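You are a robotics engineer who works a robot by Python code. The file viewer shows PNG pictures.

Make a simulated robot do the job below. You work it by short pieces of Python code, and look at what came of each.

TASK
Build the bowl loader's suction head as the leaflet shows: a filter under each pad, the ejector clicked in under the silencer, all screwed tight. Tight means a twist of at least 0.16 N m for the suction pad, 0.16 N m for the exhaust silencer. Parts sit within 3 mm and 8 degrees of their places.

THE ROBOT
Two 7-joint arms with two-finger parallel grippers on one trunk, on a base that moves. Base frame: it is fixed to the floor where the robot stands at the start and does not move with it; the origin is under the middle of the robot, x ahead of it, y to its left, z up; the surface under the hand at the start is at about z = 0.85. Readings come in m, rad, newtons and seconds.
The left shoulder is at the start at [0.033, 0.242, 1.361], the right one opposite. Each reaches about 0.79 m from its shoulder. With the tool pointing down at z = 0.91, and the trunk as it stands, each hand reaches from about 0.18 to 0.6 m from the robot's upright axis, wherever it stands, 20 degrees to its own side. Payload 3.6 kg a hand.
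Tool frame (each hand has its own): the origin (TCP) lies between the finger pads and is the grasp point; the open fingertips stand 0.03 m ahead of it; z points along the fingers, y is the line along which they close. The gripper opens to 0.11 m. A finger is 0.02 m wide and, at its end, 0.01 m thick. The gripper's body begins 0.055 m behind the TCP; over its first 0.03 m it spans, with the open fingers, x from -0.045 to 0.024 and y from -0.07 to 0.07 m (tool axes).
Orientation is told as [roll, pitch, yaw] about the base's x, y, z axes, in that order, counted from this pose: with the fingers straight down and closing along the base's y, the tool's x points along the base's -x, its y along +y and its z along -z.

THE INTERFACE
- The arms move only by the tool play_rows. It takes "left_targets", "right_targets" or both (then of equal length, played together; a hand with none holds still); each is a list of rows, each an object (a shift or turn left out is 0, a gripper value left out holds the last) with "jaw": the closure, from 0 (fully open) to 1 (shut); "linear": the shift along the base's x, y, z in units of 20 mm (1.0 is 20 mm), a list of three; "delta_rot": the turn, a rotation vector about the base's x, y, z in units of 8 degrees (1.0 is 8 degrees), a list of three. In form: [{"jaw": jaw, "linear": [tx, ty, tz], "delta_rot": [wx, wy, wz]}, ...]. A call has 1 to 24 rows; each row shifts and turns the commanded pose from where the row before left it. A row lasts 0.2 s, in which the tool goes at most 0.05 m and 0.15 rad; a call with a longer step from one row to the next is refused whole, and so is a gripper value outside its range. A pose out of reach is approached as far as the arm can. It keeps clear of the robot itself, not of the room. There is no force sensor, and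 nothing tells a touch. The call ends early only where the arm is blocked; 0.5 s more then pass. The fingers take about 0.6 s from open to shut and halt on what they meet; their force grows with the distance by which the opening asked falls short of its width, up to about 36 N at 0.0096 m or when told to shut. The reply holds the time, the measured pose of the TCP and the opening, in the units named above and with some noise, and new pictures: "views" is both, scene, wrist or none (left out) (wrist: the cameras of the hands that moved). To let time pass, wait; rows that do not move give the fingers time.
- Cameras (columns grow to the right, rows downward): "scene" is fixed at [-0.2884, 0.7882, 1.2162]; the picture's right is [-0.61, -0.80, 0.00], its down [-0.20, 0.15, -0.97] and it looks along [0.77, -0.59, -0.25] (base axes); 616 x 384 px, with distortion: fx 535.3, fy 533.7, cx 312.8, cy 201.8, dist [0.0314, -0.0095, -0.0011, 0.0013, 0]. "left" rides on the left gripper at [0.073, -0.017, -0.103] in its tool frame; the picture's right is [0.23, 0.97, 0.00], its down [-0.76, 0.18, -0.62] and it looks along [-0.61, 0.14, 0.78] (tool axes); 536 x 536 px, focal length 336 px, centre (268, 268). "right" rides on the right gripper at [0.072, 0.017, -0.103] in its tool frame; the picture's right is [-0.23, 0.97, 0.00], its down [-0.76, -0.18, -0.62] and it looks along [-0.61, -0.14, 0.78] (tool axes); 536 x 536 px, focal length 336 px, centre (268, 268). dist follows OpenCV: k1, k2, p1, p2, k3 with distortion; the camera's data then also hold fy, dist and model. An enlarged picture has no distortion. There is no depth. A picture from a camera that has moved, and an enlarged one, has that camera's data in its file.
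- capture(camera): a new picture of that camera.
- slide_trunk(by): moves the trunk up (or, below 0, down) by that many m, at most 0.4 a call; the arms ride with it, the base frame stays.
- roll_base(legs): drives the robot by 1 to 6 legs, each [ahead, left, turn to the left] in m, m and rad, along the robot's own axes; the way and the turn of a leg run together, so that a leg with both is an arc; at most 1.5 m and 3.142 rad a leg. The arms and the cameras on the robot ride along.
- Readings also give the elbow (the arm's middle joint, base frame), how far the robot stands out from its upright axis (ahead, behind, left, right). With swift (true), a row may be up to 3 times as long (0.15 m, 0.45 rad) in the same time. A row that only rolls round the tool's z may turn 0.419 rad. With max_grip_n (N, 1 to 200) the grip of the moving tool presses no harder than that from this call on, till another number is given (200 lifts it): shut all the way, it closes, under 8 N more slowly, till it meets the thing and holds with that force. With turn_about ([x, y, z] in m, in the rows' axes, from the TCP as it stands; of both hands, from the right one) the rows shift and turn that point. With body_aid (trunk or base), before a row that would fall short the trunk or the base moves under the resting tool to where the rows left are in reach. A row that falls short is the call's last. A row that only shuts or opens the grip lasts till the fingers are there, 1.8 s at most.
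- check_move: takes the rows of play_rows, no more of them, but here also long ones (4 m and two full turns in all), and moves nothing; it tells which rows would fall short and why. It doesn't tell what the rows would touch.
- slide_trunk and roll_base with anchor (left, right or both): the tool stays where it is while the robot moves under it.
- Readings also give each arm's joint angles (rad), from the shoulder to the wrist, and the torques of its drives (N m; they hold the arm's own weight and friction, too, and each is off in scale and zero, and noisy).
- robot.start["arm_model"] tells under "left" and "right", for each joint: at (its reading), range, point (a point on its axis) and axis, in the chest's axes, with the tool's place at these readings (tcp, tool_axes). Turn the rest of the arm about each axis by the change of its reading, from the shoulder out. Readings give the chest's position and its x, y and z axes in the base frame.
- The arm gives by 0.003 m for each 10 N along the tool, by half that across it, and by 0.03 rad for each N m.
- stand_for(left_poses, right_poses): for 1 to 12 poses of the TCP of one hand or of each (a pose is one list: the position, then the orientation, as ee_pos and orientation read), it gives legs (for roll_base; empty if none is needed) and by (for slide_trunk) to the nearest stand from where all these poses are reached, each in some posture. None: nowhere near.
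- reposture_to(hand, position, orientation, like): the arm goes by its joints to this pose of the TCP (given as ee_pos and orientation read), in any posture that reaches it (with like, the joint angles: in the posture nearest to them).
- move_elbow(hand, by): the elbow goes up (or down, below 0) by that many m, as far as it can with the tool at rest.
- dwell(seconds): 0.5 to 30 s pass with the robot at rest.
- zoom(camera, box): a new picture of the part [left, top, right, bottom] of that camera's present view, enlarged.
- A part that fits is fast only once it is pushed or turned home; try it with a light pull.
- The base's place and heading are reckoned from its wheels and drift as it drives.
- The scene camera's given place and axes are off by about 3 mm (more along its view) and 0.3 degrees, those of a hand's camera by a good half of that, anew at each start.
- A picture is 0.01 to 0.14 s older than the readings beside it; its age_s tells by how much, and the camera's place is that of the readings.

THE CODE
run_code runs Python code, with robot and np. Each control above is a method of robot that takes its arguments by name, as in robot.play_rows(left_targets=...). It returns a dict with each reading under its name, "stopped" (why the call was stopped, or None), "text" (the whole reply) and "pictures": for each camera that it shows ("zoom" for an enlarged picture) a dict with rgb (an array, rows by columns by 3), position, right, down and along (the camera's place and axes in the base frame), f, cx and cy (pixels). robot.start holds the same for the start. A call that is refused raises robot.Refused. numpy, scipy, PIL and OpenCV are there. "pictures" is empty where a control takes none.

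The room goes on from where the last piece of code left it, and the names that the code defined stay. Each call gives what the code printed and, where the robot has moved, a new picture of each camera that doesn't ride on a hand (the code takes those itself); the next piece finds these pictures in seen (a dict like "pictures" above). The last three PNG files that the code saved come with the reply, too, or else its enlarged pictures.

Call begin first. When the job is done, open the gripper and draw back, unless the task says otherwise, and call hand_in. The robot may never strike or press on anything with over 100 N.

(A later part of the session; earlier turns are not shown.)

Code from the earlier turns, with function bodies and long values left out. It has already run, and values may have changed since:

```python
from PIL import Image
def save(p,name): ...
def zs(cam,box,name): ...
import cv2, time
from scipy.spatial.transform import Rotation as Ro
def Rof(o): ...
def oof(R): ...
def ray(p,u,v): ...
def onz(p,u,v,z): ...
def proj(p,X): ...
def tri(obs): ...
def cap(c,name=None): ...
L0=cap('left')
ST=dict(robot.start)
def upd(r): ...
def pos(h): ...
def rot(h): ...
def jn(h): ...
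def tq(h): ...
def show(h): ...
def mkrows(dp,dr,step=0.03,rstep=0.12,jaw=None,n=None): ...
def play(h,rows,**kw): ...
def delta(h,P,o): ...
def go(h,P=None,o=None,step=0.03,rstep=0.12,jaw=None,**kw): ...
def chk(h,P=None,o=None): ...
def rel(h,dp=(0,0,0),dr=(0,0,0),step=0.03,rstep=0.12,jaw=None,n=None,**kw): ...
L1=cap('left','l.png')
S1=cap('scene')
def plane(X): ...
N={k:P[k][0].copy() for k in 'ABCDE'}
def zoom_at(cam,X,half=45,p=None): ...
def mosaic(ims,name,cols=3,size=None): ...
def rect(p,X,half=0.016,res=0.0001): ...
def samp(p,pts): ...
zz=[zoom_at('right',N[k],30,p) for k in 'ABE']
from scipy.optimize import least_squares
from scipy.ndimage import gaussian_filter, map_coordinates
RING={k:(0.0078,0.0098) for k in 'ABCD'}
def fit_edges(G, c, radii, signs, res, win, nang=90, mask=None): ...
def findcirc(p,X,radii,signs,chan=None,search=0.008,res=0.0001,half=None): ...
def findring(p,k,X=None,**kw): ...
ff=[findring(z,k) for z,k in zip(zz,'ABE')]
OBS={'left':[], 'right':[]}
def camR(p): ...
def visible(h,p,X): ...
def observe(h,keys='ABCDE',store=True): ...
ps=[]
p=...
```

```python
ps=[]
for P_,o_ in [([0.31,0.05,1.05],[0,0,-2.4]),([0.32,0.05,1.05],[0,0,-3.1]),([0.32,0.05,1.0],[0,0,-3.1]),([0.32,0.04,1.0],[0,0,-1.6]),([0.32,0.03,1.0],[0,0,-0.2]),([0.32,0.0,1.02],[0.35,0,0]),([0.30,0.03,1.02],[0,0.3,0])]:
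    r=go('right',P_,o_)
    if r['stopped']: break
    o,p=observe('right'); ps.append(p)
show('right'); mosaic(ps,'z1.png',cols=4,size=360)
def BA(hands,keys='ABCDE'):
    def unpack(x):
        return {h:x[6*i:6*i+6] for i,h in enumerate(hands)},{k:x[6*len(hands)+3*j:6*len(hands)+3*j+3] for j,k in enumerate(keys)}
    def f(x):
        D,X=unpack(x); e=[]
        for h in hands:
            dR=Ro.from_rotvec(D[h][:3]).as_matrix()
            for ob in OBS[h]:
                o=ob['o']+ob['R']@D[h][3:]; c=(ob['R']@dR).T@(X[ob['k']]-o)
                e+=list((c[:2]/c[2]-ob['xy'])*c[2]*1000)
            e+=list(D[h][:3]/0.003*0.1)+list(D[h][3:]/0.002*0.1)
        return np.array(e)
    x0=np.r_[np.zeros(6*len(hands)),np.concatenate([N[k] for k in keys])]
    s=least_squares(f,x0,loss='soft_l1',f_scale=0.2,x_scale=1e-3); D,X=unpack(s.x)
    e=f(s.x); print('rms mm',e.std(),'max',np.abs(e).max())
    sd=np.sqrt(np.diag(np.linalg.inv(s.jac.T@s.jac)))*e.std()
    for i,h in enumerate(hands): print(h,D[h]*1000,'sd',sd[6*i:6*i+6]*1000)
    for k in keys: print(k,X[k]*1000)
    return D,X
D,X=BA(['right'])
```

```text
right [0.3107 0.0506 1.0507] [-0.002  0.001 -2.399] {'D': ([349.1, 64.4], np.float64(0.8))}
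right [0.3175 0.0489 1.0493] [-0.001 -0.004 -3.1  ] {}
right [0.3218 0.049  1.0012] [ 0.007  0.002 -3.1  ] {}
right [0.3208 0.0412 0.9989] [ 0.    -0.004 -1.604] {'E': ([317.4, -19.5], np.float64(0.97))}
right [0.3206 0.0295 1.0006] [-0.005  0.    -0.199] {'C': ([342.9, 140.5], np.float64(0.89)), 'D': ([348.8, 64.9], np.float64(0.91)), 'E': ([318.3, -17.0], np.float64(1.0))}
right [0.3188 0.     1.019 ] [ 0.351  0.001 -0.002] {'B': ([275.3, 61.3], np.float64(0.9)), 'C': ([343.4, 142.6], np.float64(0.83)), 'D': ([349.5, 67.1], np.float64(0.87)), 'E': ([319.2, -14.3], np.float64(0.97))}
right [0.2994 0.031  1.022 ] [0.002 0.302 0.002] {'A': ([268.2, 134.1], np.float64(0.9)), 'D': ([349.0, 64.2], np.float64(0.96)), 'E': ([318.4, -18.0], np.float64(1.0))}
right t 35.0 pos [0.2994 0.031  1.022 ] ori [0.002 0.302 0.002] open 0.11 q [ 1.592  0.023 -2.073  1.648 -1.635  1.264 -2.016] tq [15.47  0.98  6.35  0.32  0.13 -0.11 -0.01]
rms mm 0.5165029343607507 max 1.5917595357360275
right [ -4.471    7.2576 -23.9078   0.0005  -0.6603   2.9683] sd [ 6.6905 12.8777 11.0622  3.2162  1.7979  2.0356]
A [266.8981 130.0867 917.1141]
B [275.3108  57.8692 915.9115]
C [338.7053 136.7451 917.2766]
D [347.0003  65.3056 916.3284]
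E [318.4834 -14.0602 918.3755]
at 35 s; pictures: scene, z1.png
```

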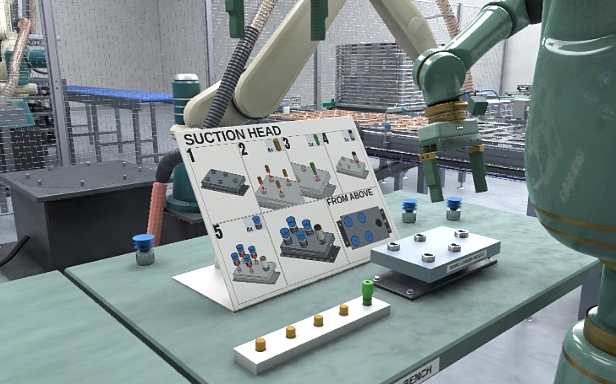

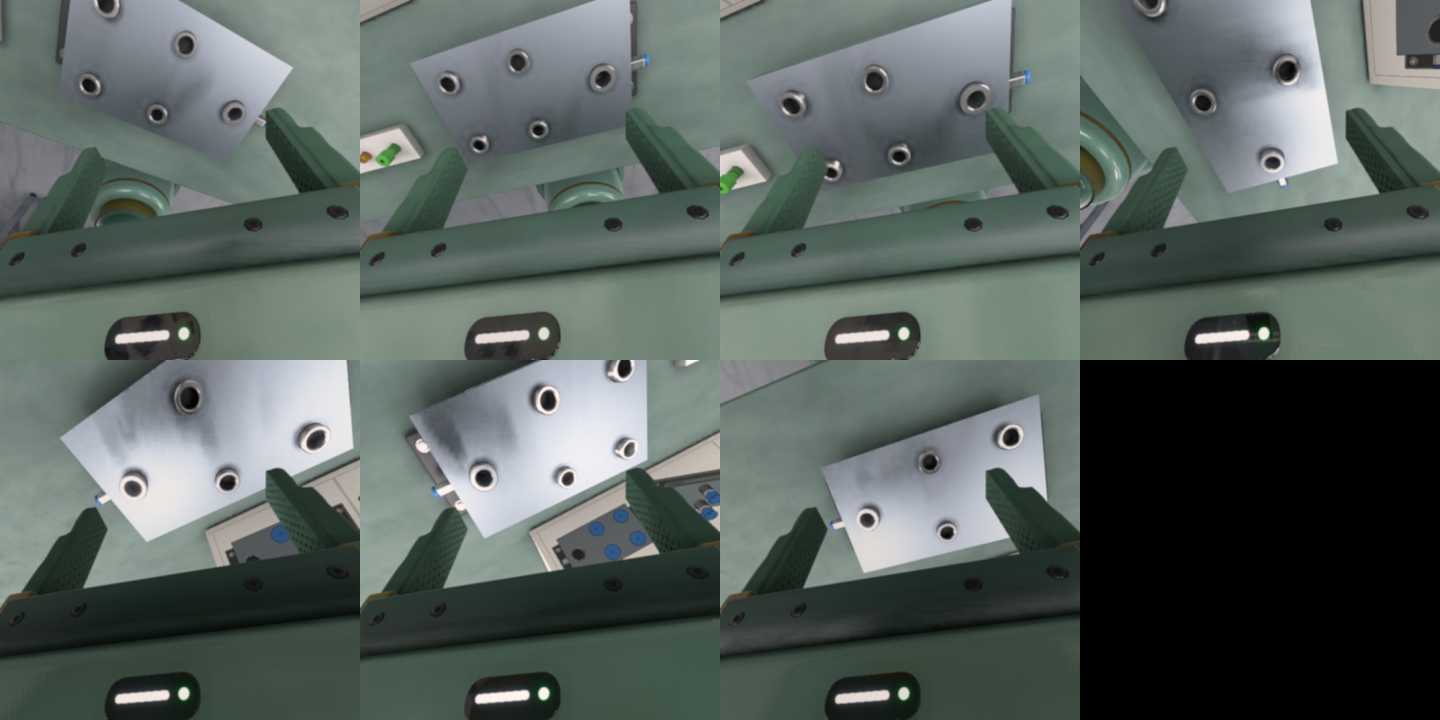

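```python
for ob in OBS['right']:
    d=ob['R']@np.r_[ob['xy'],1]; o=ob['o']
    a=o+d*(0.912-o[2])/d[2]
    print(ob['t'],ob['k'],o,np.round(a[:2]*1000,1),'slope',np.round(d[:2]/-d[2],2))
```

```text
9.5 A [0.206  0.0676 1.1733] [268.6 133.7] slope [0.24 0.25]
9.5 B [0.206  0.0676 1.1733] [274.6  58.5] slope [ 0.26 -0.03]
9.5 D [0.206  0.0676 1.1733] [348.7  64.4] slope [ 0.55 -0.01]
9.5 E [0.206  0.0676 1.1733] [318.  -16.8] slope [ 0.43 -0.32]
10.9 B [0.2382 0.0578 1.1337] [275.1  59.7] slope [0.17 0.01]
10.9 D [0.2382 0.0578 1.1337] [349.7  65.7] slope [0.5  0.04]
10.9 E [0.2382 0.0578 1.1337] [318.8 -16. ] slope [ 0.36 -0.33]
12.9 A [ 0.2418 -0.0004  1.1548] [267.8 135. ] slope [0.11 0.56]
12.9 B [ 0.2418 -0.0004  1.1548] [273.9  59.9] slope [0.13 0.25]
12.9 C [ 0.2418 -0.0004  1.1548] [341.9 141. ] slope [0.41 0.58]
12.9 D [ 0.2418 -0.0004  1.1548] [348.1  65.9] slope [0.44 0.27]
12.9 E [ 0.2418 -0.0004  1.1548] [317.4 -15.3] slope [ 0.31 -0.06]
16.4 D [0.2742 0.0939 1.1543] [349.   66.4] slope [ 0.31 -0.11]
16.4 E [0.2742 0.0939 1.1543] [318.1 -15. ] slope [ 0.18 -0.45]
18.8 D [0.3284 0.0942 1.155 ] [348.2  66.3] slope [ 0.08 -0.11]
18.8 E [0.3284 0.0942 1.155 ] [317.2 -15.1] slope [-0.05 -0.45]
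21.2 D [0.3753 0.0859 1.1545] [349.1  64.4] slope [-0.11 -0.09]
28.1 E [0.339  0.1114 1.1031] [317.5 -19. ] slope [-0.11 -0.68]
31.6 C [0.2517 0.0625 1.1044] [342.9 140.5] slope [0.47 0.41]
31.6 D [0.2517 0.0625 1.1044] [348.9  65. ] slope [0.51 0.01]
31.6 E [0.2517 0.0625 1.1044] [318.  -16.7] slope [ 0.34 -0.41]
33.3 B [ 0.2476 -0.0171  1.1231] [275.2  61.2] slope [0.13 0.37]
33.3 C [ 0.2476 -0.0171  1.1231] [343.4 142.7] slope [0.45 0.76]
33.3 D [ 0.2476 -0.0171  1.1231] [349.6  67.2] slope [0.48 0.4 ]
33.3 E [ 0.2476 -0.0171  1.1231] [318.9 -14.3] slope [0.34 0.01]
35.0 A [0.2608 0.0476 1.1438] [268.2 133.9] slope [0.03 0.37]
35.0 D [0.2608 0.0476 1.1438] [349.1  64.2] slope [0.38 0.07]
35.0 E [0.2608 0.0476 1.1438] [318.2 -17.8] slope [ 0.25 -0.28]
at 35 s; pictures: none, as the robot has not moved
```

```python
N={'A':np.array([0.2684,0.1342,0.912]),'B':np.array([0.2746,0.0592,0.912]),'C':np.array([0.3426,0.1405,0.912]),'D':np.array([0.3488,0.0653,0.912]),'E':np.array([0.3180,-0.0162,0.912])}
go('right',[0.30,0.0,1.10],[0,0,0]); go('right',[0.32,-0.30,1.12],[0,0,0]); show('right')
poses=[[0.245,0.469,0.89,0,0,0],[0.259,0.27,0.91,0,0,0],[0.259,0.27,1.02,0,0,0]]+[list(N[k][:2])+[z,0,0,0] for k in 'ABDE' for z in (0.94,1.02)]
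poses=[[float(x) for x in p] for p in poses]
print(robot.stand_for(left_poses=poses)['text'])
go('left',[0.25,0.37,1.05],[0,0,0]); show('left')
upd(robot.dwell(seconds=0.5))
L2=cap('left','l.png')
```

```text
right t 38.6 pos [ 0.3206 -0.3024  1.1194] ori [0.003 0.    0.001] open 0.11 q [ 2.004  1.222 -2.22   2.302 -2.094  1.517 -2.536] tq [10.01 -3.49  5.62  0.53 -0.17 -0.04  0.  ]
legs: []
by: 0.0
left t 40.6 pos [0.2467 0.37   1.0495] ori [ 0.002  0.001 -0.001] open 0.11 q [ 0.482  1.595 -0.974  2.381  1.593 -1.421  1.272] tq [ 4.91  8.47  5.45  2.   -0.07 -0.05  0.04]
at 41 s; pictures: scene, l.png
```

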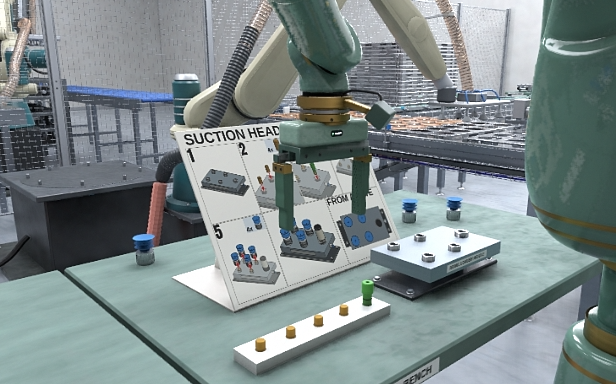

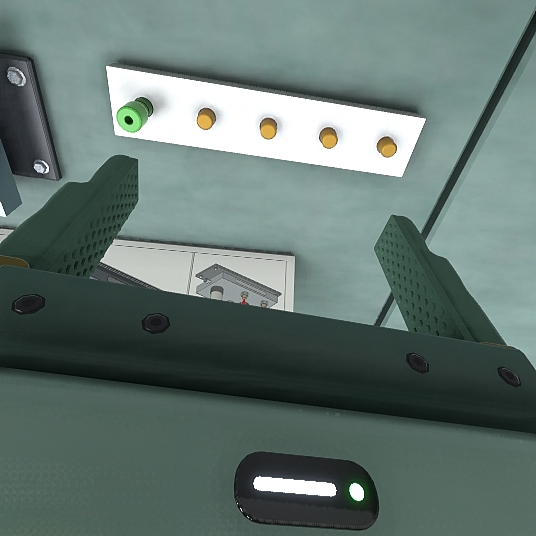

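```python
F=[tri([(L2,u,v),(L1,u1,v1),(L0,u0,v0)]) for (u,v),(u1,v1),(u0,v0) in [((385.5,149),(333,39),(402,61)),((328,140),(294,31),(349,51)),((268,130),(254,24),(295,42)),((205,121),(213,17),(239,32)),((129,119),(167,9),(176,21))]]
for f in F: print(f)
F=[f[0] for f in F]
za=[zoom_at('left',F[i],25,L2) for i in (0,3,4)]
zb=[zoom_at('scene',F[i]-[0,0,0.01],22) for i in (0,3)]
mosaic(za,'z1.png'); mosaic(zb,'z2.png')
print([z['f'] for z in za+zb])
```

```text
(array([0.2455, 0.4715, 0.87  ]), [0.0008653422133860425, 0.0006480975331607763, 0.0009195297778804005])
(array([0.2489, 0.4208, 0.8726]), [0.0002990626698794912, 0.0008287802680333356, 0.0007464515038138835])
(array([0.2534, 0.3712, 0.87  ]), [0.0002047120373248395, 0.0007993999930590639, 0.0009986779881036474])
(array([0.2578, 0.3209, 0.8709]), [0.00017590411089553885, 0.0005484104639484747, 0.0006973096315377178])
(array([0.2602, 0.2719, 0.8996]), [0.00071629627585363, 0.0002876665826338771, 0.00048436256560071086])
[3603.2, 3603.2, 3603.2, 4685.3, 4676.3]
at 41 s; pictures: z1.png, z2.png
```

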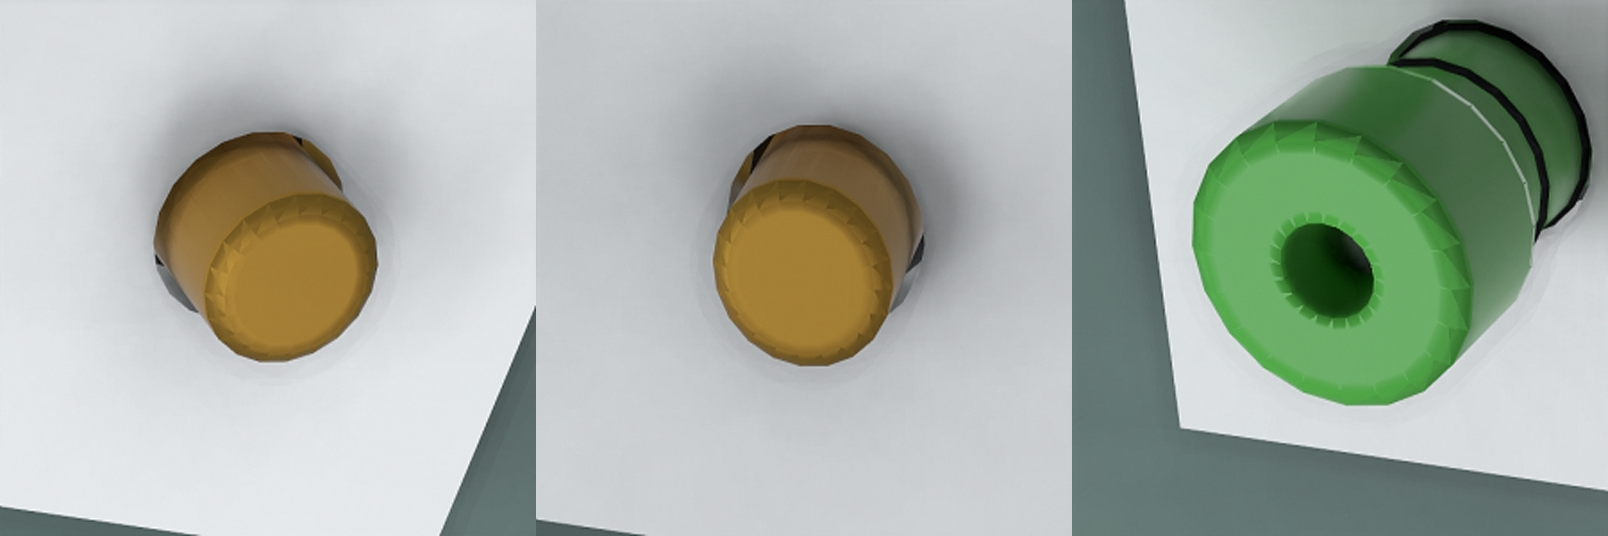

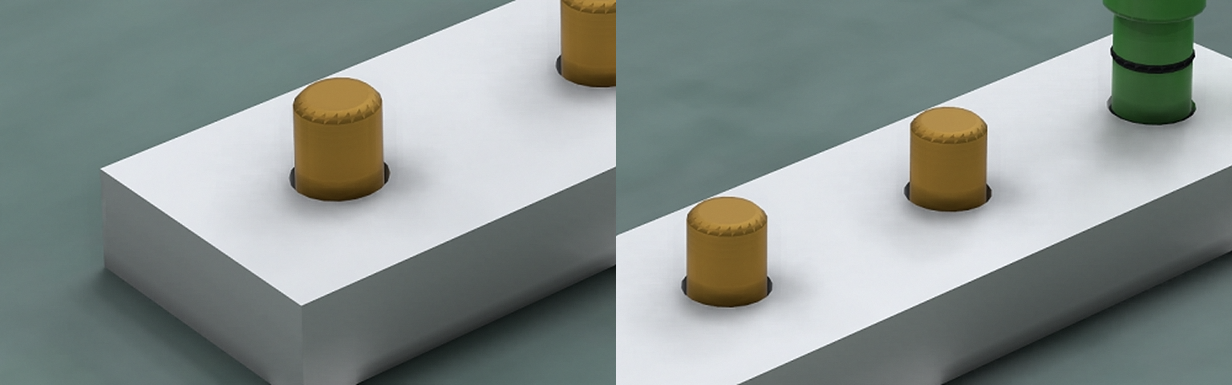

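```python
def jaw(h,w,n=4,**kw):
    j=float(np.clip(1-w/0.11,0,1))
    return play(h,[{'jaw':j}]+[{}]*(n-1),**kw)
def tool2base(h,v): return pos(h)+rot(h)@np.array(v,float)
FT={}
for w in (0.11,0.02):
    jaw('left',w); p=cap('left'); op=ST['left_opening']; print(op)
    zz=[zoom_at('left',tool2base('left',[0,s*(op/2+0.003),0.024]),45,p) for s in (-1,1)]
    FT[w]=(op,zz,pos('left'),rot('left'))
mosaic(FT[0.11][1],'z1.png'); mosaic(FT[0.02][1],'z2.png')
z=zoom_at('scene',tool2base('left',[0,0,0.0]),35); save(z,'z3.png')
```

```text
0.11
0.02
at 44 s; pictures: scene, z1.png, z2.png, z3.png
```

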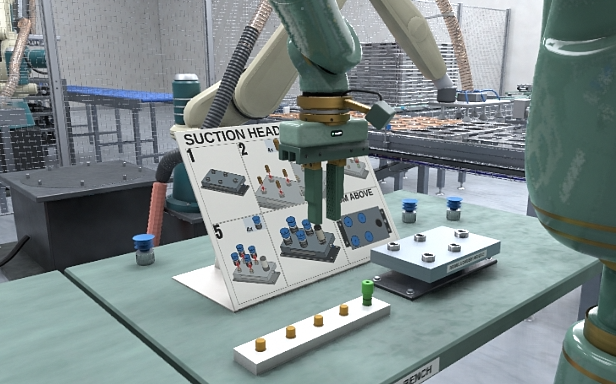

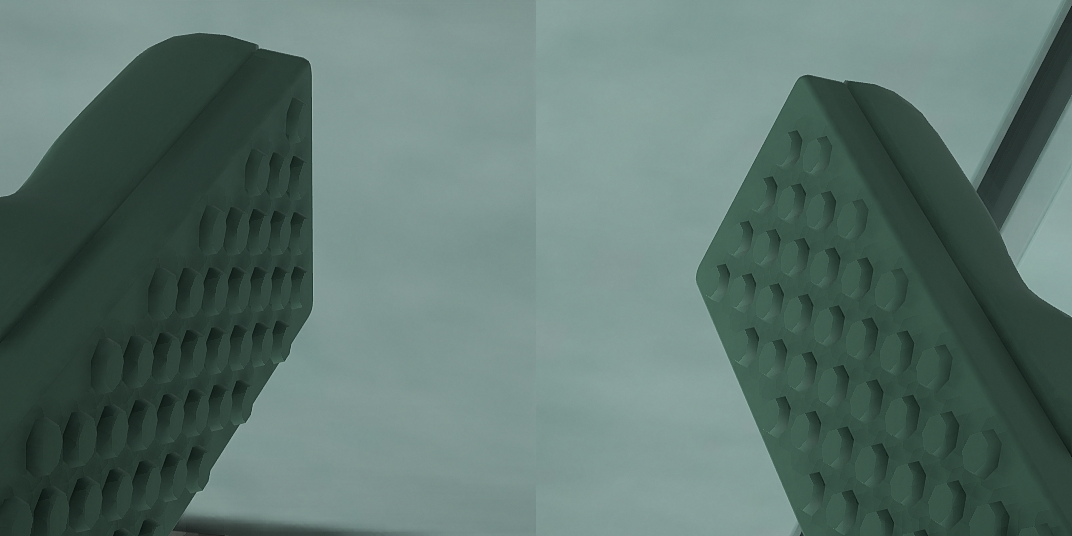

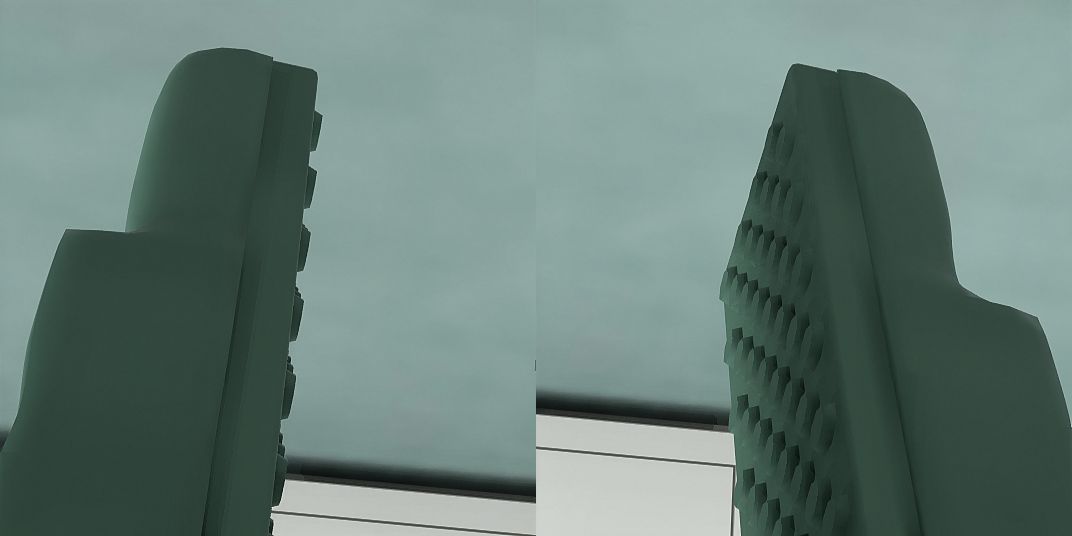

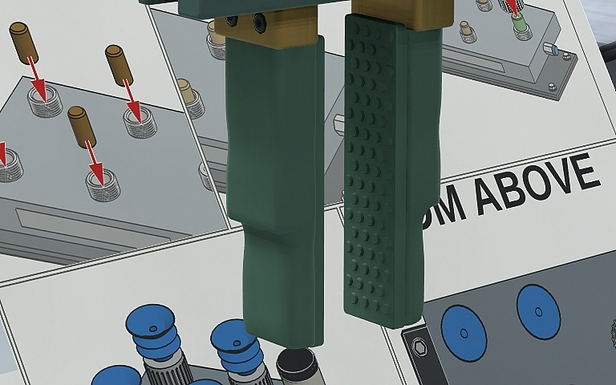

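```python
CAMT={'left':np.array([0.073,-0.017,-0.103]),'right':np.array([0.072,0.017,-0.103])}
def toolcam(h,p,P_=None,R_=None):
    # picture with its camera expressed in the tool frame (nominal)
    P_=pos(h) if P_ is None else P_; R_=rot(h) if R_ is None else R_
    q=dict(p); q['position']=R_.T@(np.array(p['position'])-P_)
    for k in('right','down','along'): q[k]=R_.T@np.array(p[k])
    return q
def fing(h,FT,s,uvs):
    obs=[]
    for w,uv in uvs.items():
        op,zz,P_,R_=FT[w]; q=toolcam(h,zz[0 if s<0 else 1],P_,R_); q['position']=q['position']-np.array([0,s*op/2,0]); obs.append((q,*uv))
    return tri(obs)
q=toolcam('left',FT[0.02][1][0]); print(q['position'],q['right'],q['down'],q['along'])
print(fing('left',FT,-1,{0.11:(258,44),0.02:(273,57)}),fing('left',FT,1,{0.11:(310,80),0.02:(302,69)}))
print(fing('left',FT,-1,{0.11:(310,58),0.02:(318,70)}),fing('left',FT,1,{0.11:(266,73),0.02:(256,62)}))
for s,uv in((-1,(313,312)),(1,(158,277))):
    op,zz,P_,R_=FT[0.11]; q=toolcam('left',zz[0 if s<0 else 1],P_,R_)
    print([onz(q,*uv,z_) for z_ in (0.028,0.030)])
```

```text
[ 0.0735 -0.0173 -0.1028] [0.2272 0.9738 0.0018] [-0.7617  0.1789 -0.6228] [-0.6068  0.1401  0.7825]
(array([ 0.0131, -0.0056,  0.0306]), [5.3589399682557e-06, 5.358939968263725e-06]) (array([0.0129, 0.0025, 0.031 ]), [2.5060995284064546e-05, 2.5060995284056076e-05])
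(array([ 0.0127, -0.0023,  0.031 ]), [1.6567317923042665e-05, 1.6567317923055665e-05]) (array([ 0.0125, -0.0009,  0.0313]), [1.3258292373632099e-05, 1.3258292373632599e-05])
[array([-0.005 , -0.0564,  0.028 ]), array([-0.0062, -0.057 ,  0.03  ])]
[array([-0.005 ,  0.0522,  0.028 ]), array([-0.0062,  0.0533,  0.03  ])]
at 44 s; pictures: none, as the robot has not moved
```

```python
def orth(M):
    u,s,vt=np.linalg.svd(M); return u@vt
CT={'left':(np.array(q['position']),orth(camR(toolcam('left',FT[0.02][1][0],FT[0.02][2],FT[0.02][3]))))}
OFF={'left':np.array([0.0029,-0.0016,0.001])}
def toolof(h,p):
    R=orth(camR(p))@CT[h][1].T; return np.array(p['position'])-R@CT[h][0],R
def cor(h,p):
    P_,R=toolof(h,p); q=dict(p); q['position']=np.array(p['position'])-R@OFF[h]; q['tcp']=P_; q['Rt']=R; return q
def capc(h,name=None): return cor(h,cap(h,name))
def zc(h,X,half=30,p=None): return cor(h,zoom_at(h,X,half,p if p is not None else capc(h)))
a=cor('left',za[0]); b=cor('left',za[1])
for z in (0.868,0.870,0.872,0.874): 
    A_=onz(a,292,277,z); B_=onz(b,267,273,z); print(z,A_,B_,np.linalg.norm(A_-B_))
jaw('left',0.032)
go('left',[0.259,0.321,0.95],[0,0,0]); upd(robot.dwell(seconds=0.5)); show('left')
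p=capc('left','l.png'); print(p['tcp'])
z=zc('left',F[3],40,p); save(z,'z1.png'); zf=z
save(zoom_at('scene',F[3]+[0,0,0.02],35),'z2.png')
```

```text
0.868 [0.2493 0.4768 0.868 ] [0.2621 0.3219 0.868 ] 0.15543357242209296
0.87 [0.2488 0.476  0.87  ] [0.2615 0.3222 0.87  ] 0.1543451085182073
0.872 [0.2483 0.4751 0.872 ] [0.2609 0.3224 0.872 ] 0.15325664461432154
0.874 [0.2478 0.4743 0.874 ] [0.2603 0.3226 0.874 ] 0.1521681807104358
left t 46.7 pos [0.2596 0.3208 0.9493] ori [0.002 0.001 0.001] open 0.0319 q [ 0.44   1.248 -1.119  2.19   1.314 -1.464  1.401] tq [ 6.69  7.96  5.22  3.56 -0.03 -0.01  0.  ]
[0.2607 0.3219 0.9507]
at 47 s; pictures: scene, l.png, z1.png, z2.png
```

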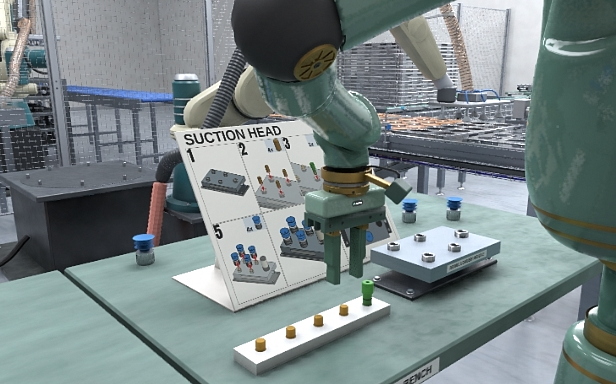

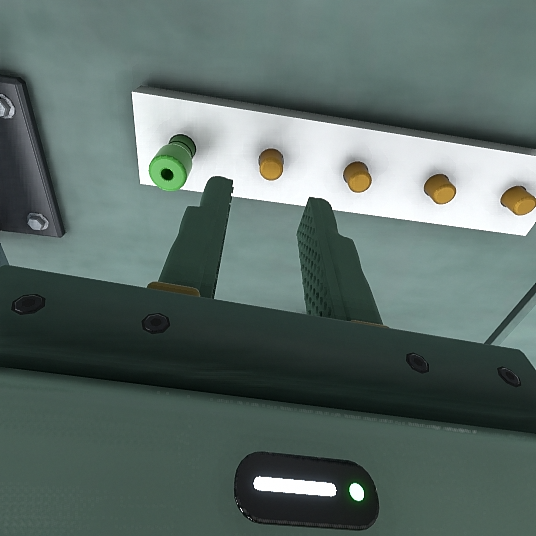

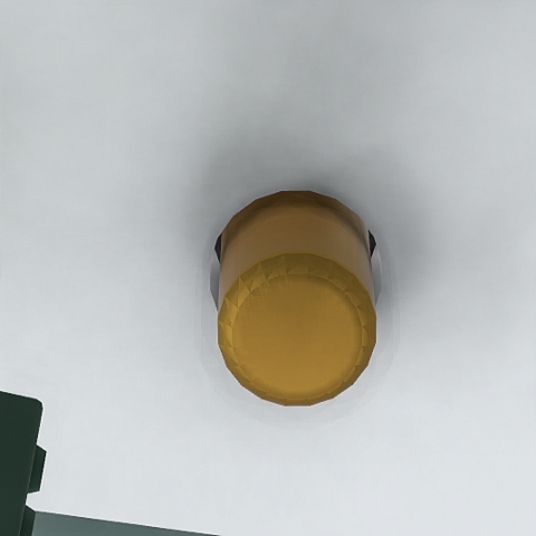

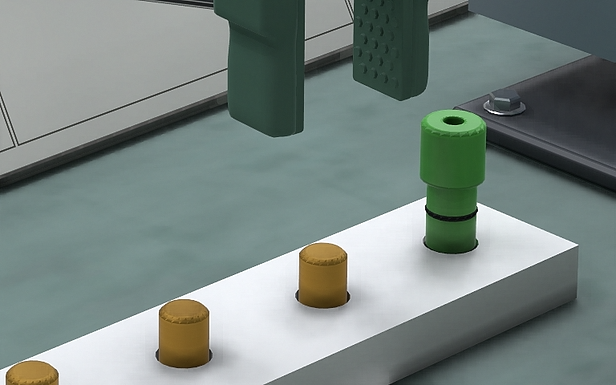

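```python
for i in range(5):
    upd(robot.dwell(seconds=0.5)); p=capc('left'); print(ST['t'],pos('left'),ST['left_orientation'],p['tcp'],oof(p['Rt']),ST['chest position'],jn('left'))
r=robot.capture(camera='left'); print(r['text'],r['taken'])
```

```text
47.2 [0.2597 0.3209 0.9493] [0.002, 0.001, 0.001] [0.2607 0.322  0.9507] [0.0006 0.0018 0.0004] [0.0139, -0.0004, 1.3617] [ 0.44   1.248 -1.119  2.19   1.314 -1.464  1.401]
47.7 [0.2597 0.3209 0.9493] [0.002, 0.001, 0.001] [0.2608 0.322  0.9507] [0.0006 0.0018 0.0005] [0.0139, -0.0004, 1.3617] [ 0.44   1.248 -1.119  2.19   1.314 -1.464  1.401]
48.2 [0.2597 0.3209 0.9493] [0.002, 0.001, 0.001] [0.2608 0.322  0.9507] [0.0006 0.0018 0.0004] [0.0139, -0.0004, 1.3617] [ 0.44   1.248 -1.119  2.19   1.314 -1.464  1.401]
48.8 [0.2597 0.3209 0.9493] [0.002, 0.001, 0.001] [0.2608 0.322  0.9507] [0.0005 0.0018 0.0004] [0.0139, -0.0004, 1.3617] [ 0.44   1.248 -1.119  2.19   1.314 -1.464  1.401]
49.3 [0.2597 0.3209 0.9493] [0.002, 0.001, 0.001] [0.2608 0.322  0.9507] [0.0005 0.0018 0.0004] [0.0139, -0.0004, 1.3617] [ 0.44   1.248 -1.119  2.19   1.314 -1.464  1.401]
taken
at 49 s; pictures: scene
```

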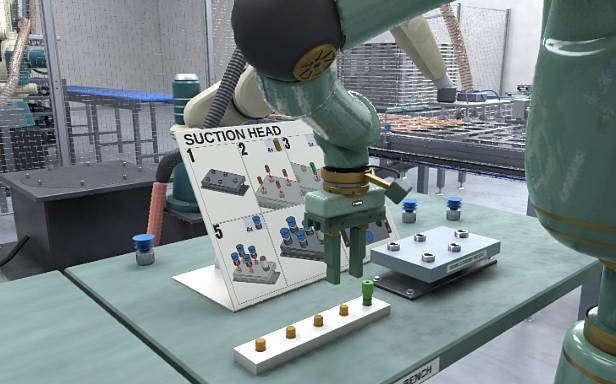

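```python
def mark(p,pts,name=None,col=(255,0,0)):
    I=p['rgb'].copy()
    for uv in np.atleast_2d(proj(p,np.array(pts))):
        if np.abs(uv).max()<5000: cv2.drawMarker(I,(int(round(uv[0])),int(round(uv[1]))),col,cv2.MARKER_CROSS,9,1)
    if name: Image.fromarray(I).save(name)
    return I
def tips(p,w): return [p['tcp']+p['Rt']@np.array([sx*0.0097,sy*(w/2+0.0007),0.030]) for sx in(1,-1) for sy in (1,-1)]
def big(I,k=2): return cv2.resize(I,None,fx=k,fy=k,interpolation=cv2.INTER_CUBIC)
p=capc('left'); zf=zc('left',F[3],40,p)
s=zoom_at('scene',F[3]+[0,0,0.025],27)
Image.fromarray(big(mark(s,tips(p,0.032)+[onz(zf,297.5,329.5,z) for z in (0.868,0.872,0.876,0.880)]))).save('z1.png')
print(proj(s,np.array(tips(p,0.032)))*2)
```

```text
[[522.4364 224.39  ]
 [775.3259 146.6097]
 [400.2854 164.9024]
 [651.4135  90.0795]]
at 49 s; pictures: z1.png
```

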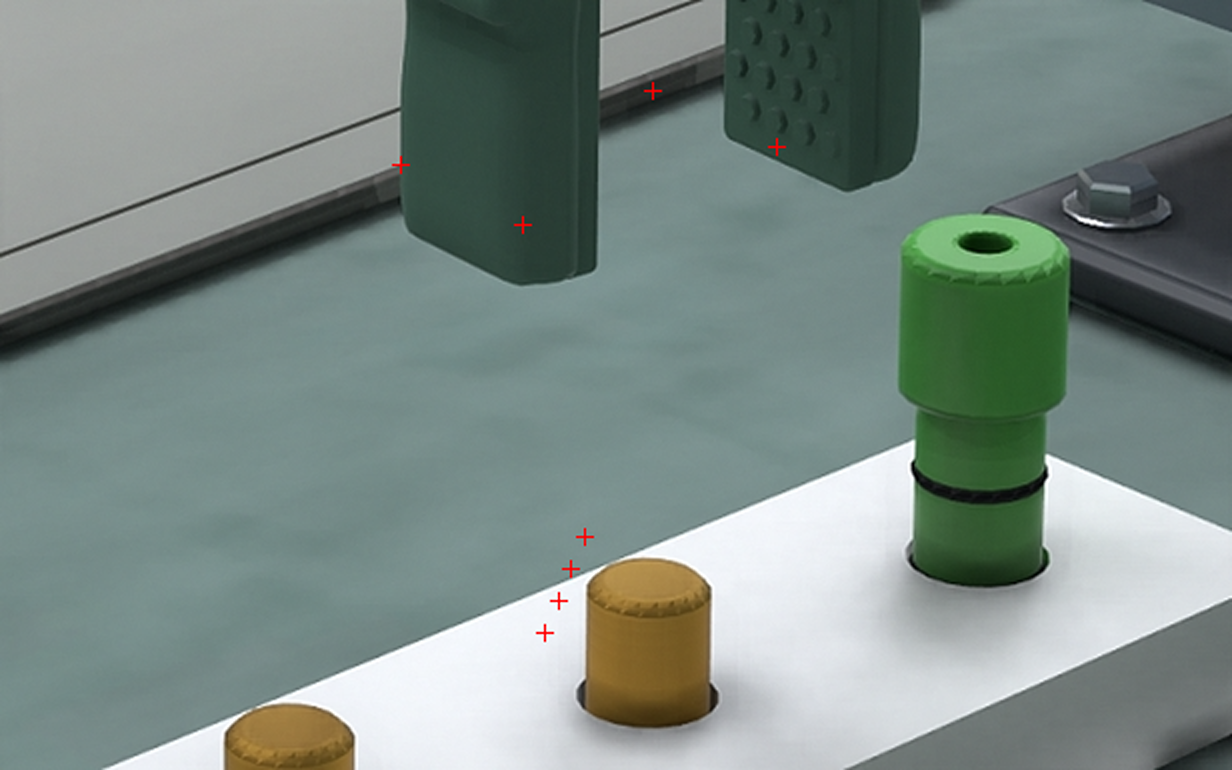

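```python
SCD=[0.0097,0.0060]
def cors(p):
    q=dict(p); R=camR(p)@Ro.from_rotvec([SCD[1],-SCD[0],0]).as_matrix()
    q['right'],q['down'],q['along']=R.T; return q
def sz(X,half=27): 
    return cors(zoom_at('scene',X,half,cors(S1)))
f3=onz(zf,297.5,329.5,0.8785); print(f3)
def mv(h,P,step=0.01,o=None,settle=True,**kw):
    p=capc(h); dp=np.array(P,float)-p['tcp']
    dr=Ro.from_matrix(Rof(o)@p['Rt'].T).as_rotvec() if o is not None else np.zeros(3)
    r=rel(h,dp,dr,step=step,**kw)
    p=capc(h); print('mv',h,'tcp',p['tcp'],'err mm',(p['tcp']-P)*1000,'ori',oof(p['Rt']))
    return p
p=mv('left',[f3[0],f3[1],0.915],o=[0,0,0])
zf=zc('left',f3,40,p); s=sz(f3+[0,0,0.005],20)
mark(zf,tips(p,0.032)+[f3],'z1.png'); Image.fromarray(big(mark(s,tips(p,0.032)+[f3]))).save('z2.png')
```

```text
[0.2591 0.3239 0.8785]
mv left tcp [0.2598 0.3239 0.9152] err mm [ 0.637  -0.0027  0.2306] ori [-0.0019 -0.0023 -0.0067]
at 50 s; pictures: scene, z1.png, z2.png
```

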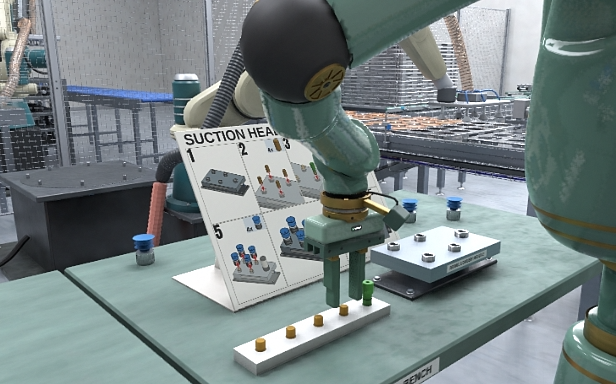

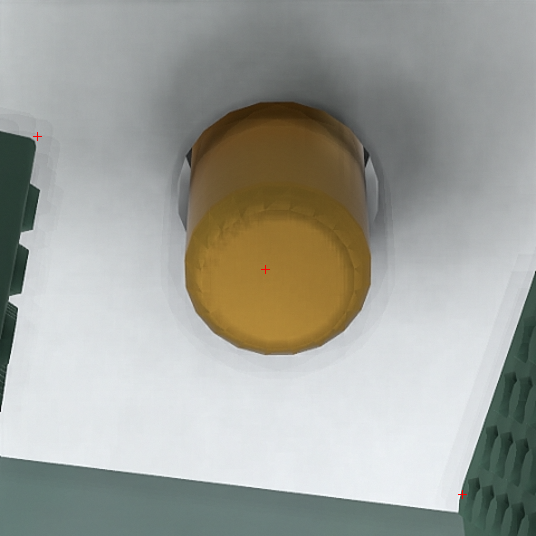

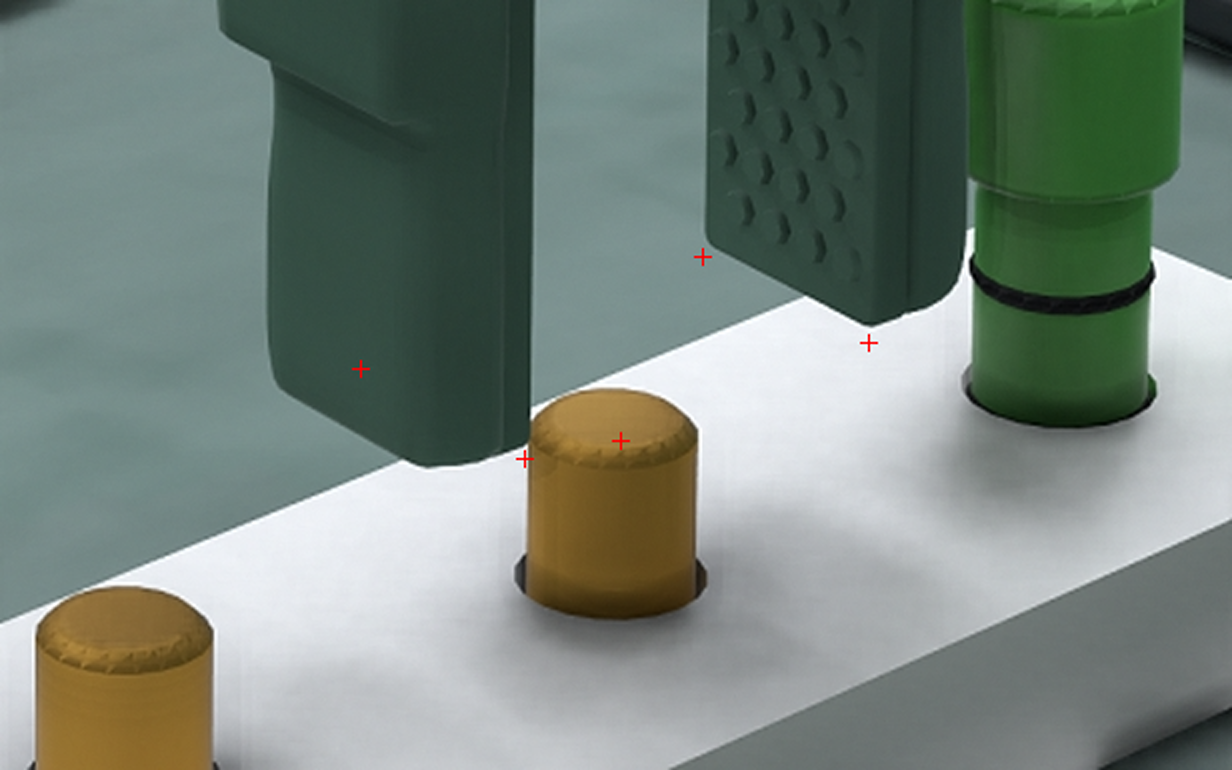

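```python
def findarc(p,X,r,chan,search=0.006,res=0.0001,span=1.45,thr=None):
    # far-side silhouette arc of an upright cylinder's top
    I=rect(p,X,r+search+0.003,res); n=I.shape[0]; m=(n-1)/2
    G=gaussian_filter(I.astype(np.float32)@np.array(chan,np.float32),1.0)
    d=np.array(X[:2])-p['position'][:2]; a0=np.arctan2(-d[0],-d[1])
    th=a0+np.linspace(-span,span,60); Gs=gaussian_filter(G,2)
    cs=np.arange(-search/res,search/res+1,2); CR,CC=np.meshgrid(cs+m,cs+m,indexing='ij'); sc=0
    for t in th[::2]:
        sc=sc+np.clip(map_coordinates(Gs,[CR+np.sin(t)*(r/res-3),CC+np.cos(t)*(r/res-3)],order=1)-map_coordinates(Gs,[CR+np.sin(t)*(r/res+3),CC+np.cos(t)*(r/res+3)],order=1),-40,40)
    i=np.unravel_index(sc.argmax(),sc.shape); c=np.array([CR[i],CC[i]]); rad=r/res
    for win in (8,5):
        rr=np.arange(rad-win,rad+win,0.25)
        v=map_coordinates(G,[c[0]+np.outer(np.sin(th),rr),c[1]+np.outer(np.cos(th),rr)],order=1); e=rr[np.gradient(v,axis=1).argmin(1)]
        pr,pc=c[0]+np.sin(th)*e,c[1]+np.cos(th)*e
        f=lambda x:np.hypot(pr-x[0],pc-x[1])-x[2]
        s=least_squares(f,np.r_[c,rad],loss='cauchy',f_scale=0.8); c=s.x[:2]; rad=s.x[2]
    V=I.copy(); cv2.circle(V,(int(c[1]*16),int(c[0]*16)),int(rad*16),(255,0,0),1,cv2.LINE_AA,4)
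    C=np.array([X[0]-(c[0]-m)*res,X[1]-(c[1]-m)*res,X[2]])
    return dict(C=C,r=rad*res,q=np.mean(np.abs(f(s.x))<1.5),vis=V)
OR=(1,0,-1)
f=findarc(zf,f3,0.0065,OR); print(f['C'],f['r'],f['q'])
p=mv('left',[f['C'][0],f['C'][1],0.8985],step=0.005)
zf=zc('left',f3,40,p); f=findarc(zf,f3,0.0065,OR); print(f['C'],f['r'],f['q'])
s=sz(f3+[0,0,0.005],20)
mosaic([zf,f['vis']],'z1.png'); Image.fromarray(big(mark(s,tips(p,0.032)+[f3]))).save('z2.png')
```

```text
[0.2591 0.3248 0.8785] 0.006404514062824732 1.0
mv left tcp [0.2596 0.3235 0.898 ] err mm [ 0.5364 -1.2424 -0.4938] ori [-0.0052 -0.0028 -0.0073]
[0.2597 0.3228 0.8785] 0.006408920802241912 1.0
at 51 s; pictures: scene, z1.png, z2.png
```

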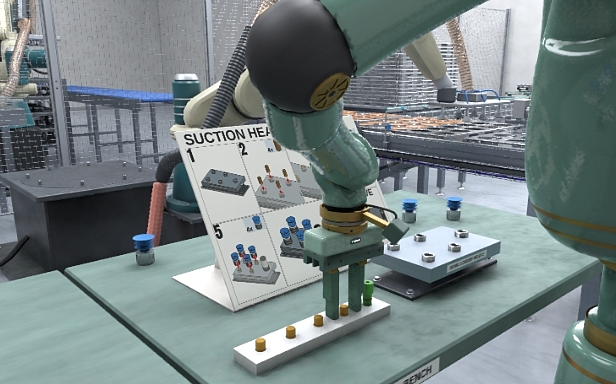

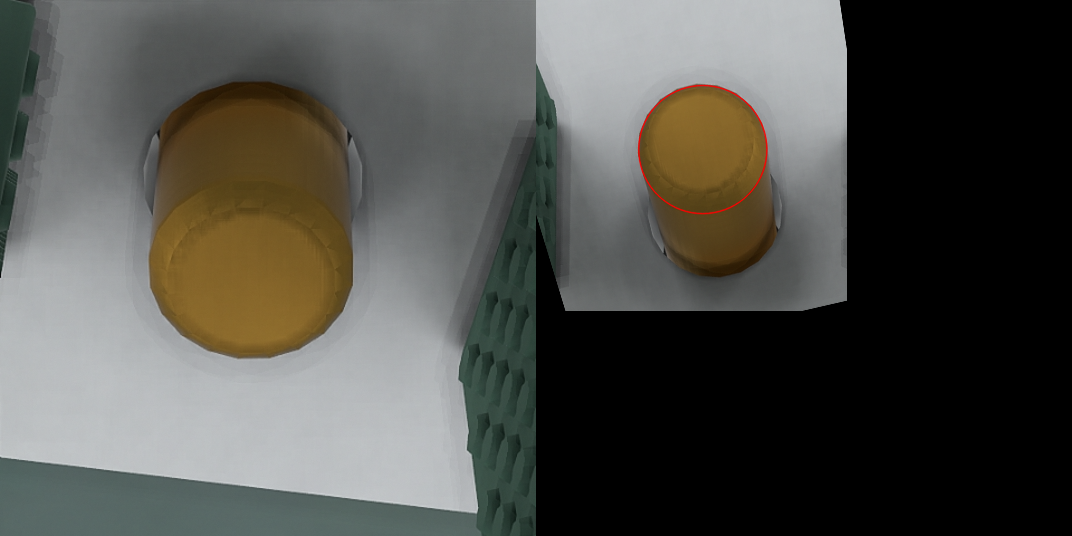

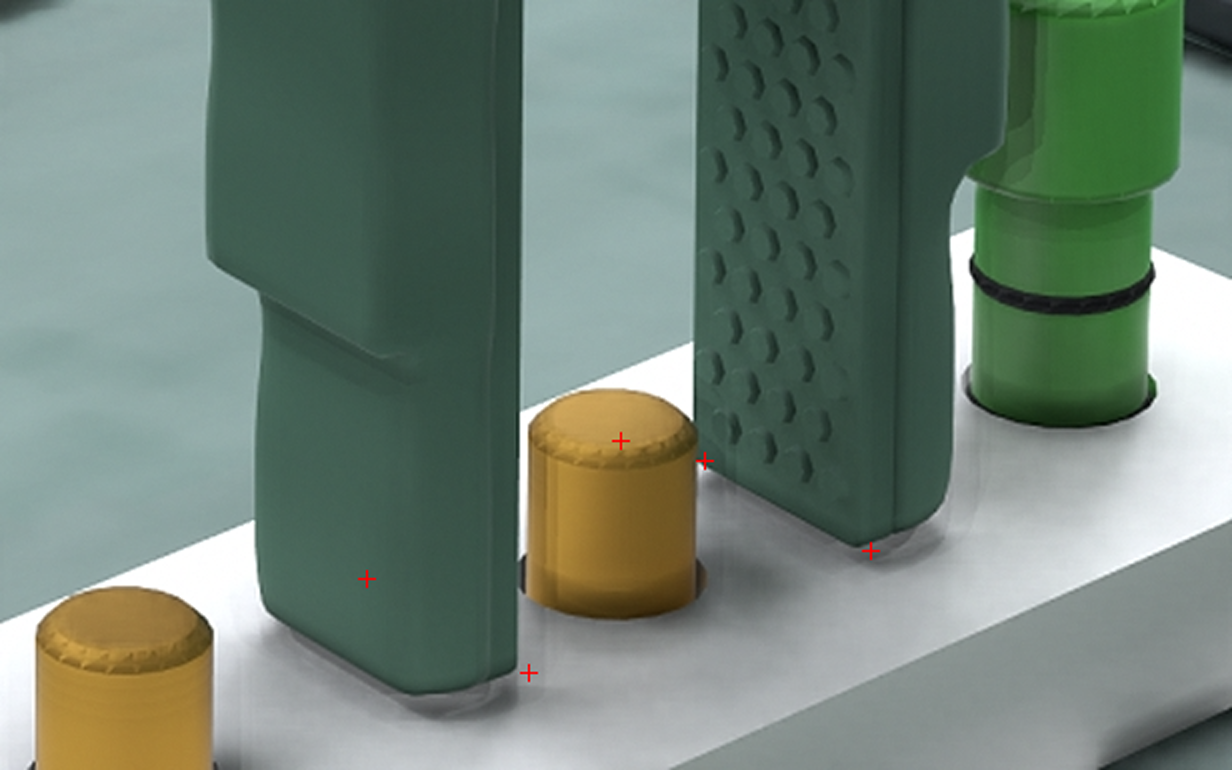

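```python
CMD={'left':[np.array([0.2596,0.3240,0.8985]),Rof([0,0,0])],'right':[pos('right'),Rof([0,0,0])]}
def play(h,rows,**kw):
    r=None
    for i in range(0,len(rows),24):
        r=upd(robot.play_rows(**{h+'_targets':rows[i:i+24]},**kw))
        if r.get('stopped'):
            CMD[h]=[pos(h),rot(h)]; break
        for w in rows[i:i+24]:
            CMD[h][0]=CMD[h][0]+np.array(w.get('linear',[0,0,0]))*0.02
            CMD[h][1]=Ro.from_rotvec(np.array(w.get('delta_rot',[0,0,0]))*np.radians(8)).as_matrix()@CMD[h][1]
    return r
def delta(h,P,o):
    dp=np.array(P,float)-CMD[h][0] if P is not None else np.zeros(3)
    dr=Ro.from_matrix(Rof(o)@CMD[h][1].T).as_rotvec() if o is not None else np.zeros(3)
    return dp,dr
def cor(h,p):
    P_,R=CMD[h]; q=dict(p); q['raw']=toolof(h,p)
    q['position']=P_+R@(CT[h][0]-OFF[h]); q['right'],q['down'],q['along']=(R@CT[h][1]).T; q['tcp']=P_.copy(); q['Rt']=R.copy(); return q
def st(h):
    e=Ro.from_matrix(rot(h)@CMD[h][1].T).as_rotvec()
    print(h,'t',ST['t'],'cmd',CMD[h][0],oof(CMD[h][1]),'err mm',np.round((pos(h)-CMD[h][0])*1000,1),'mrad',np.round(e*1000),'open',ST[h+'_opening'],'tq',tq(h))
rel('left',[0,-0.0006,0]); st('left')
r=play('left',[{'jaw':1.0}],max_grip_n=15); st('left')
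zf=zc('left',f3,45)
rel('left',[0,0,0.03],step=0.005); st('left')
zg=zc('left',CMD['left'][0]-[0,0,0.035],55)
s=sz(CMD['left'][0]-[0,0,0.04],24)
mosaic([zf,zg],'z1.png'); Image.fromarray(big(mark(s,tips(zg,0.013)))).save('z2.png')
```

```text
left t 51.8 cmd [0.2596 0.3234 0.8985] [0. 0. 0.] err mm [-0.3 -0.3 -2.1] mrad [-5. -4. -7.] open 0.0319 tq [ 6.47  7.45  4.7   4.12 -0.07 -0.1  -0.02]
left t 53.5 cmd [0.2596 0.3234 0.8985] [0. 0. 0.] err mm [-0.2  0.1 -2.1] mrad [-6. -3. -0.] open 0.012 tq [ 7.28  7.44  4.88  3.47  0.08 -0.07 -0.04]
left t 55.0 cmd [0.2596 0.3234 0.9285] [0. 0. 0.] err mm [-1.1  0.1  0.1] mrad [-6. -3. -2.] open 0.012 tq [ 6.95  7.62  5.3   3.37  0.08 -0.07 -0.08]
at 55 s; pictures: scene, z1.png, z2.png
```

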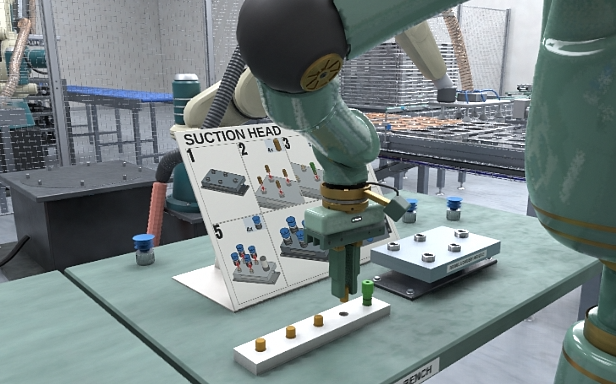

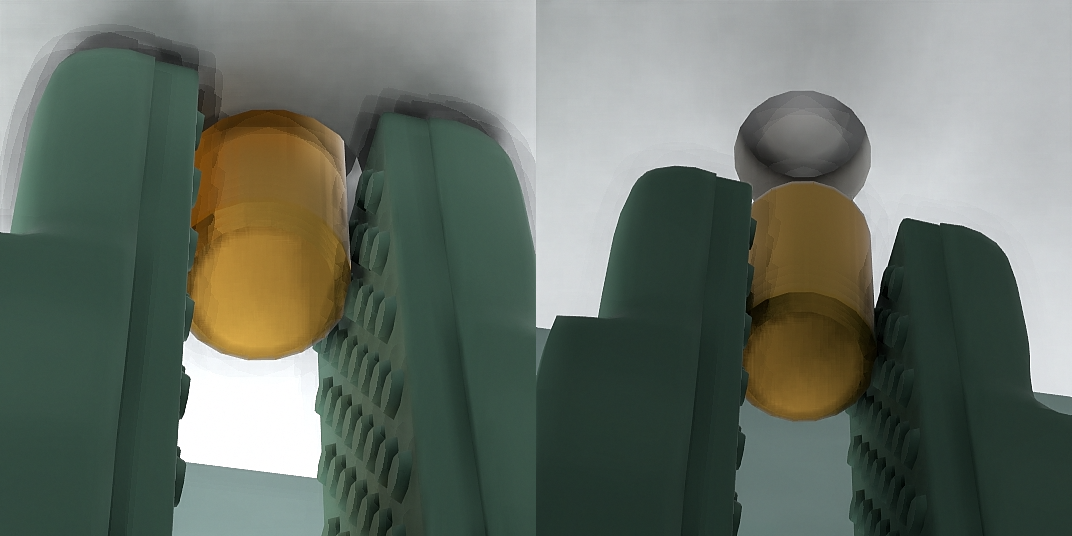

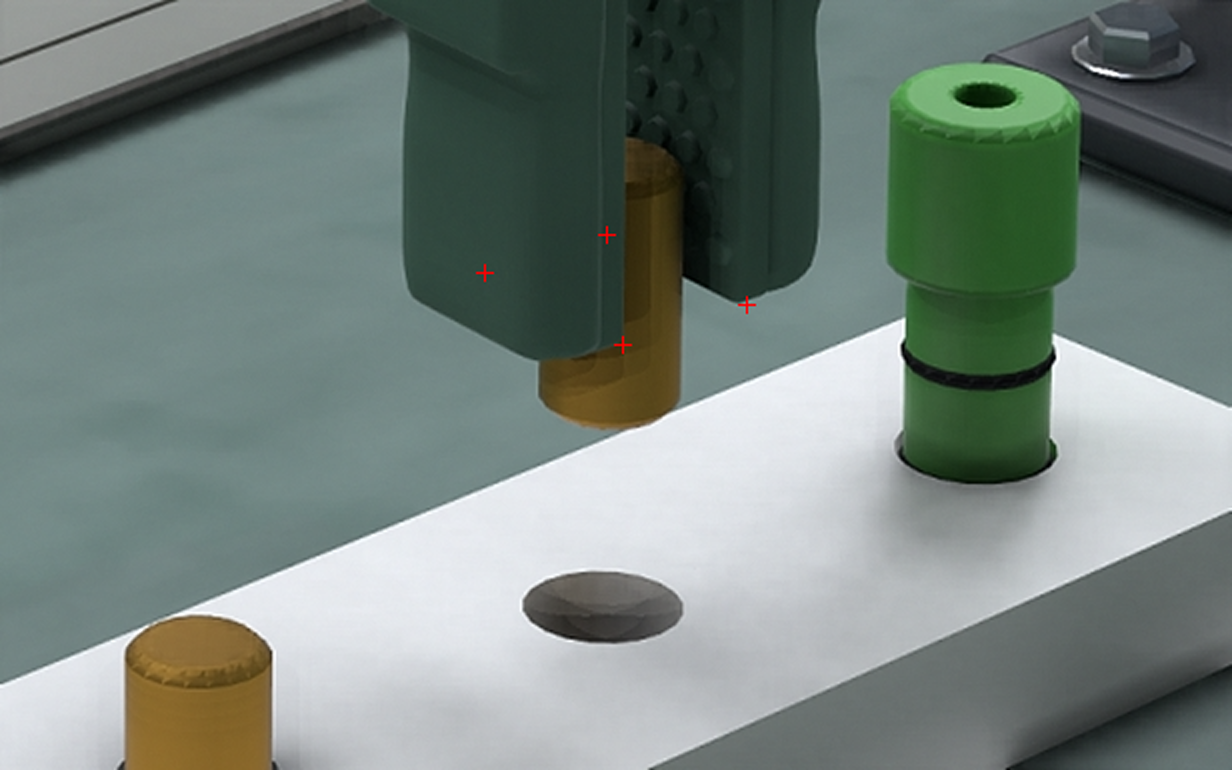

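```python
CMD['left'][1]=Rof([-0.005,-0.003,-0.002])
go('left',[0.26,0.3234,1.0],[0,0,0]); st('left')
for k in 'CADBE':
    print(k); chk('left',[N[k][0],N[k][1],0.95],[0,0,0])
go('left',[N['C'][0],N['C'][1],1.0],[0,0,0]); st('left'); show('left')
p=capc('left','l.png')
```

```text
left t 56.1 cmd [0.26   0.3234 1.    ] [-0.  0. -0.] err mm [-1.2 -0.2 -0.2] mrad [ 0.  2. -2.] open 0.012 tq [ 7.03  8.02  5.57  3.02  0.04 -0.15 -0.07]
C
every row is in reach
A
every row is in reach
D
every row is in reach
B
every row is in reach
E
every row is in reach
left t 58.1 cmd [0.3426 0.1405 1.    ] [-0.  0.  0.] err mm [-1.9 -0.2 -0.3] mrad [ 0.  4. -2.] open 0.012 tq [11.5   1.66  6.49  4.14 -0.11  0.04 -0.08]
left t 58.1 pos [0.3407 0.1403 0.9997] ori [ 0.     0.004 -0.002] open 0.012 q [ 0.82   0.641 -1.239  2.028  1.639 -2.056  1.939] tq [11.5   1.66  6.49  4.14 -0.11  0.04 -0.08]
at 58 s; pictures: scene, l.png
```

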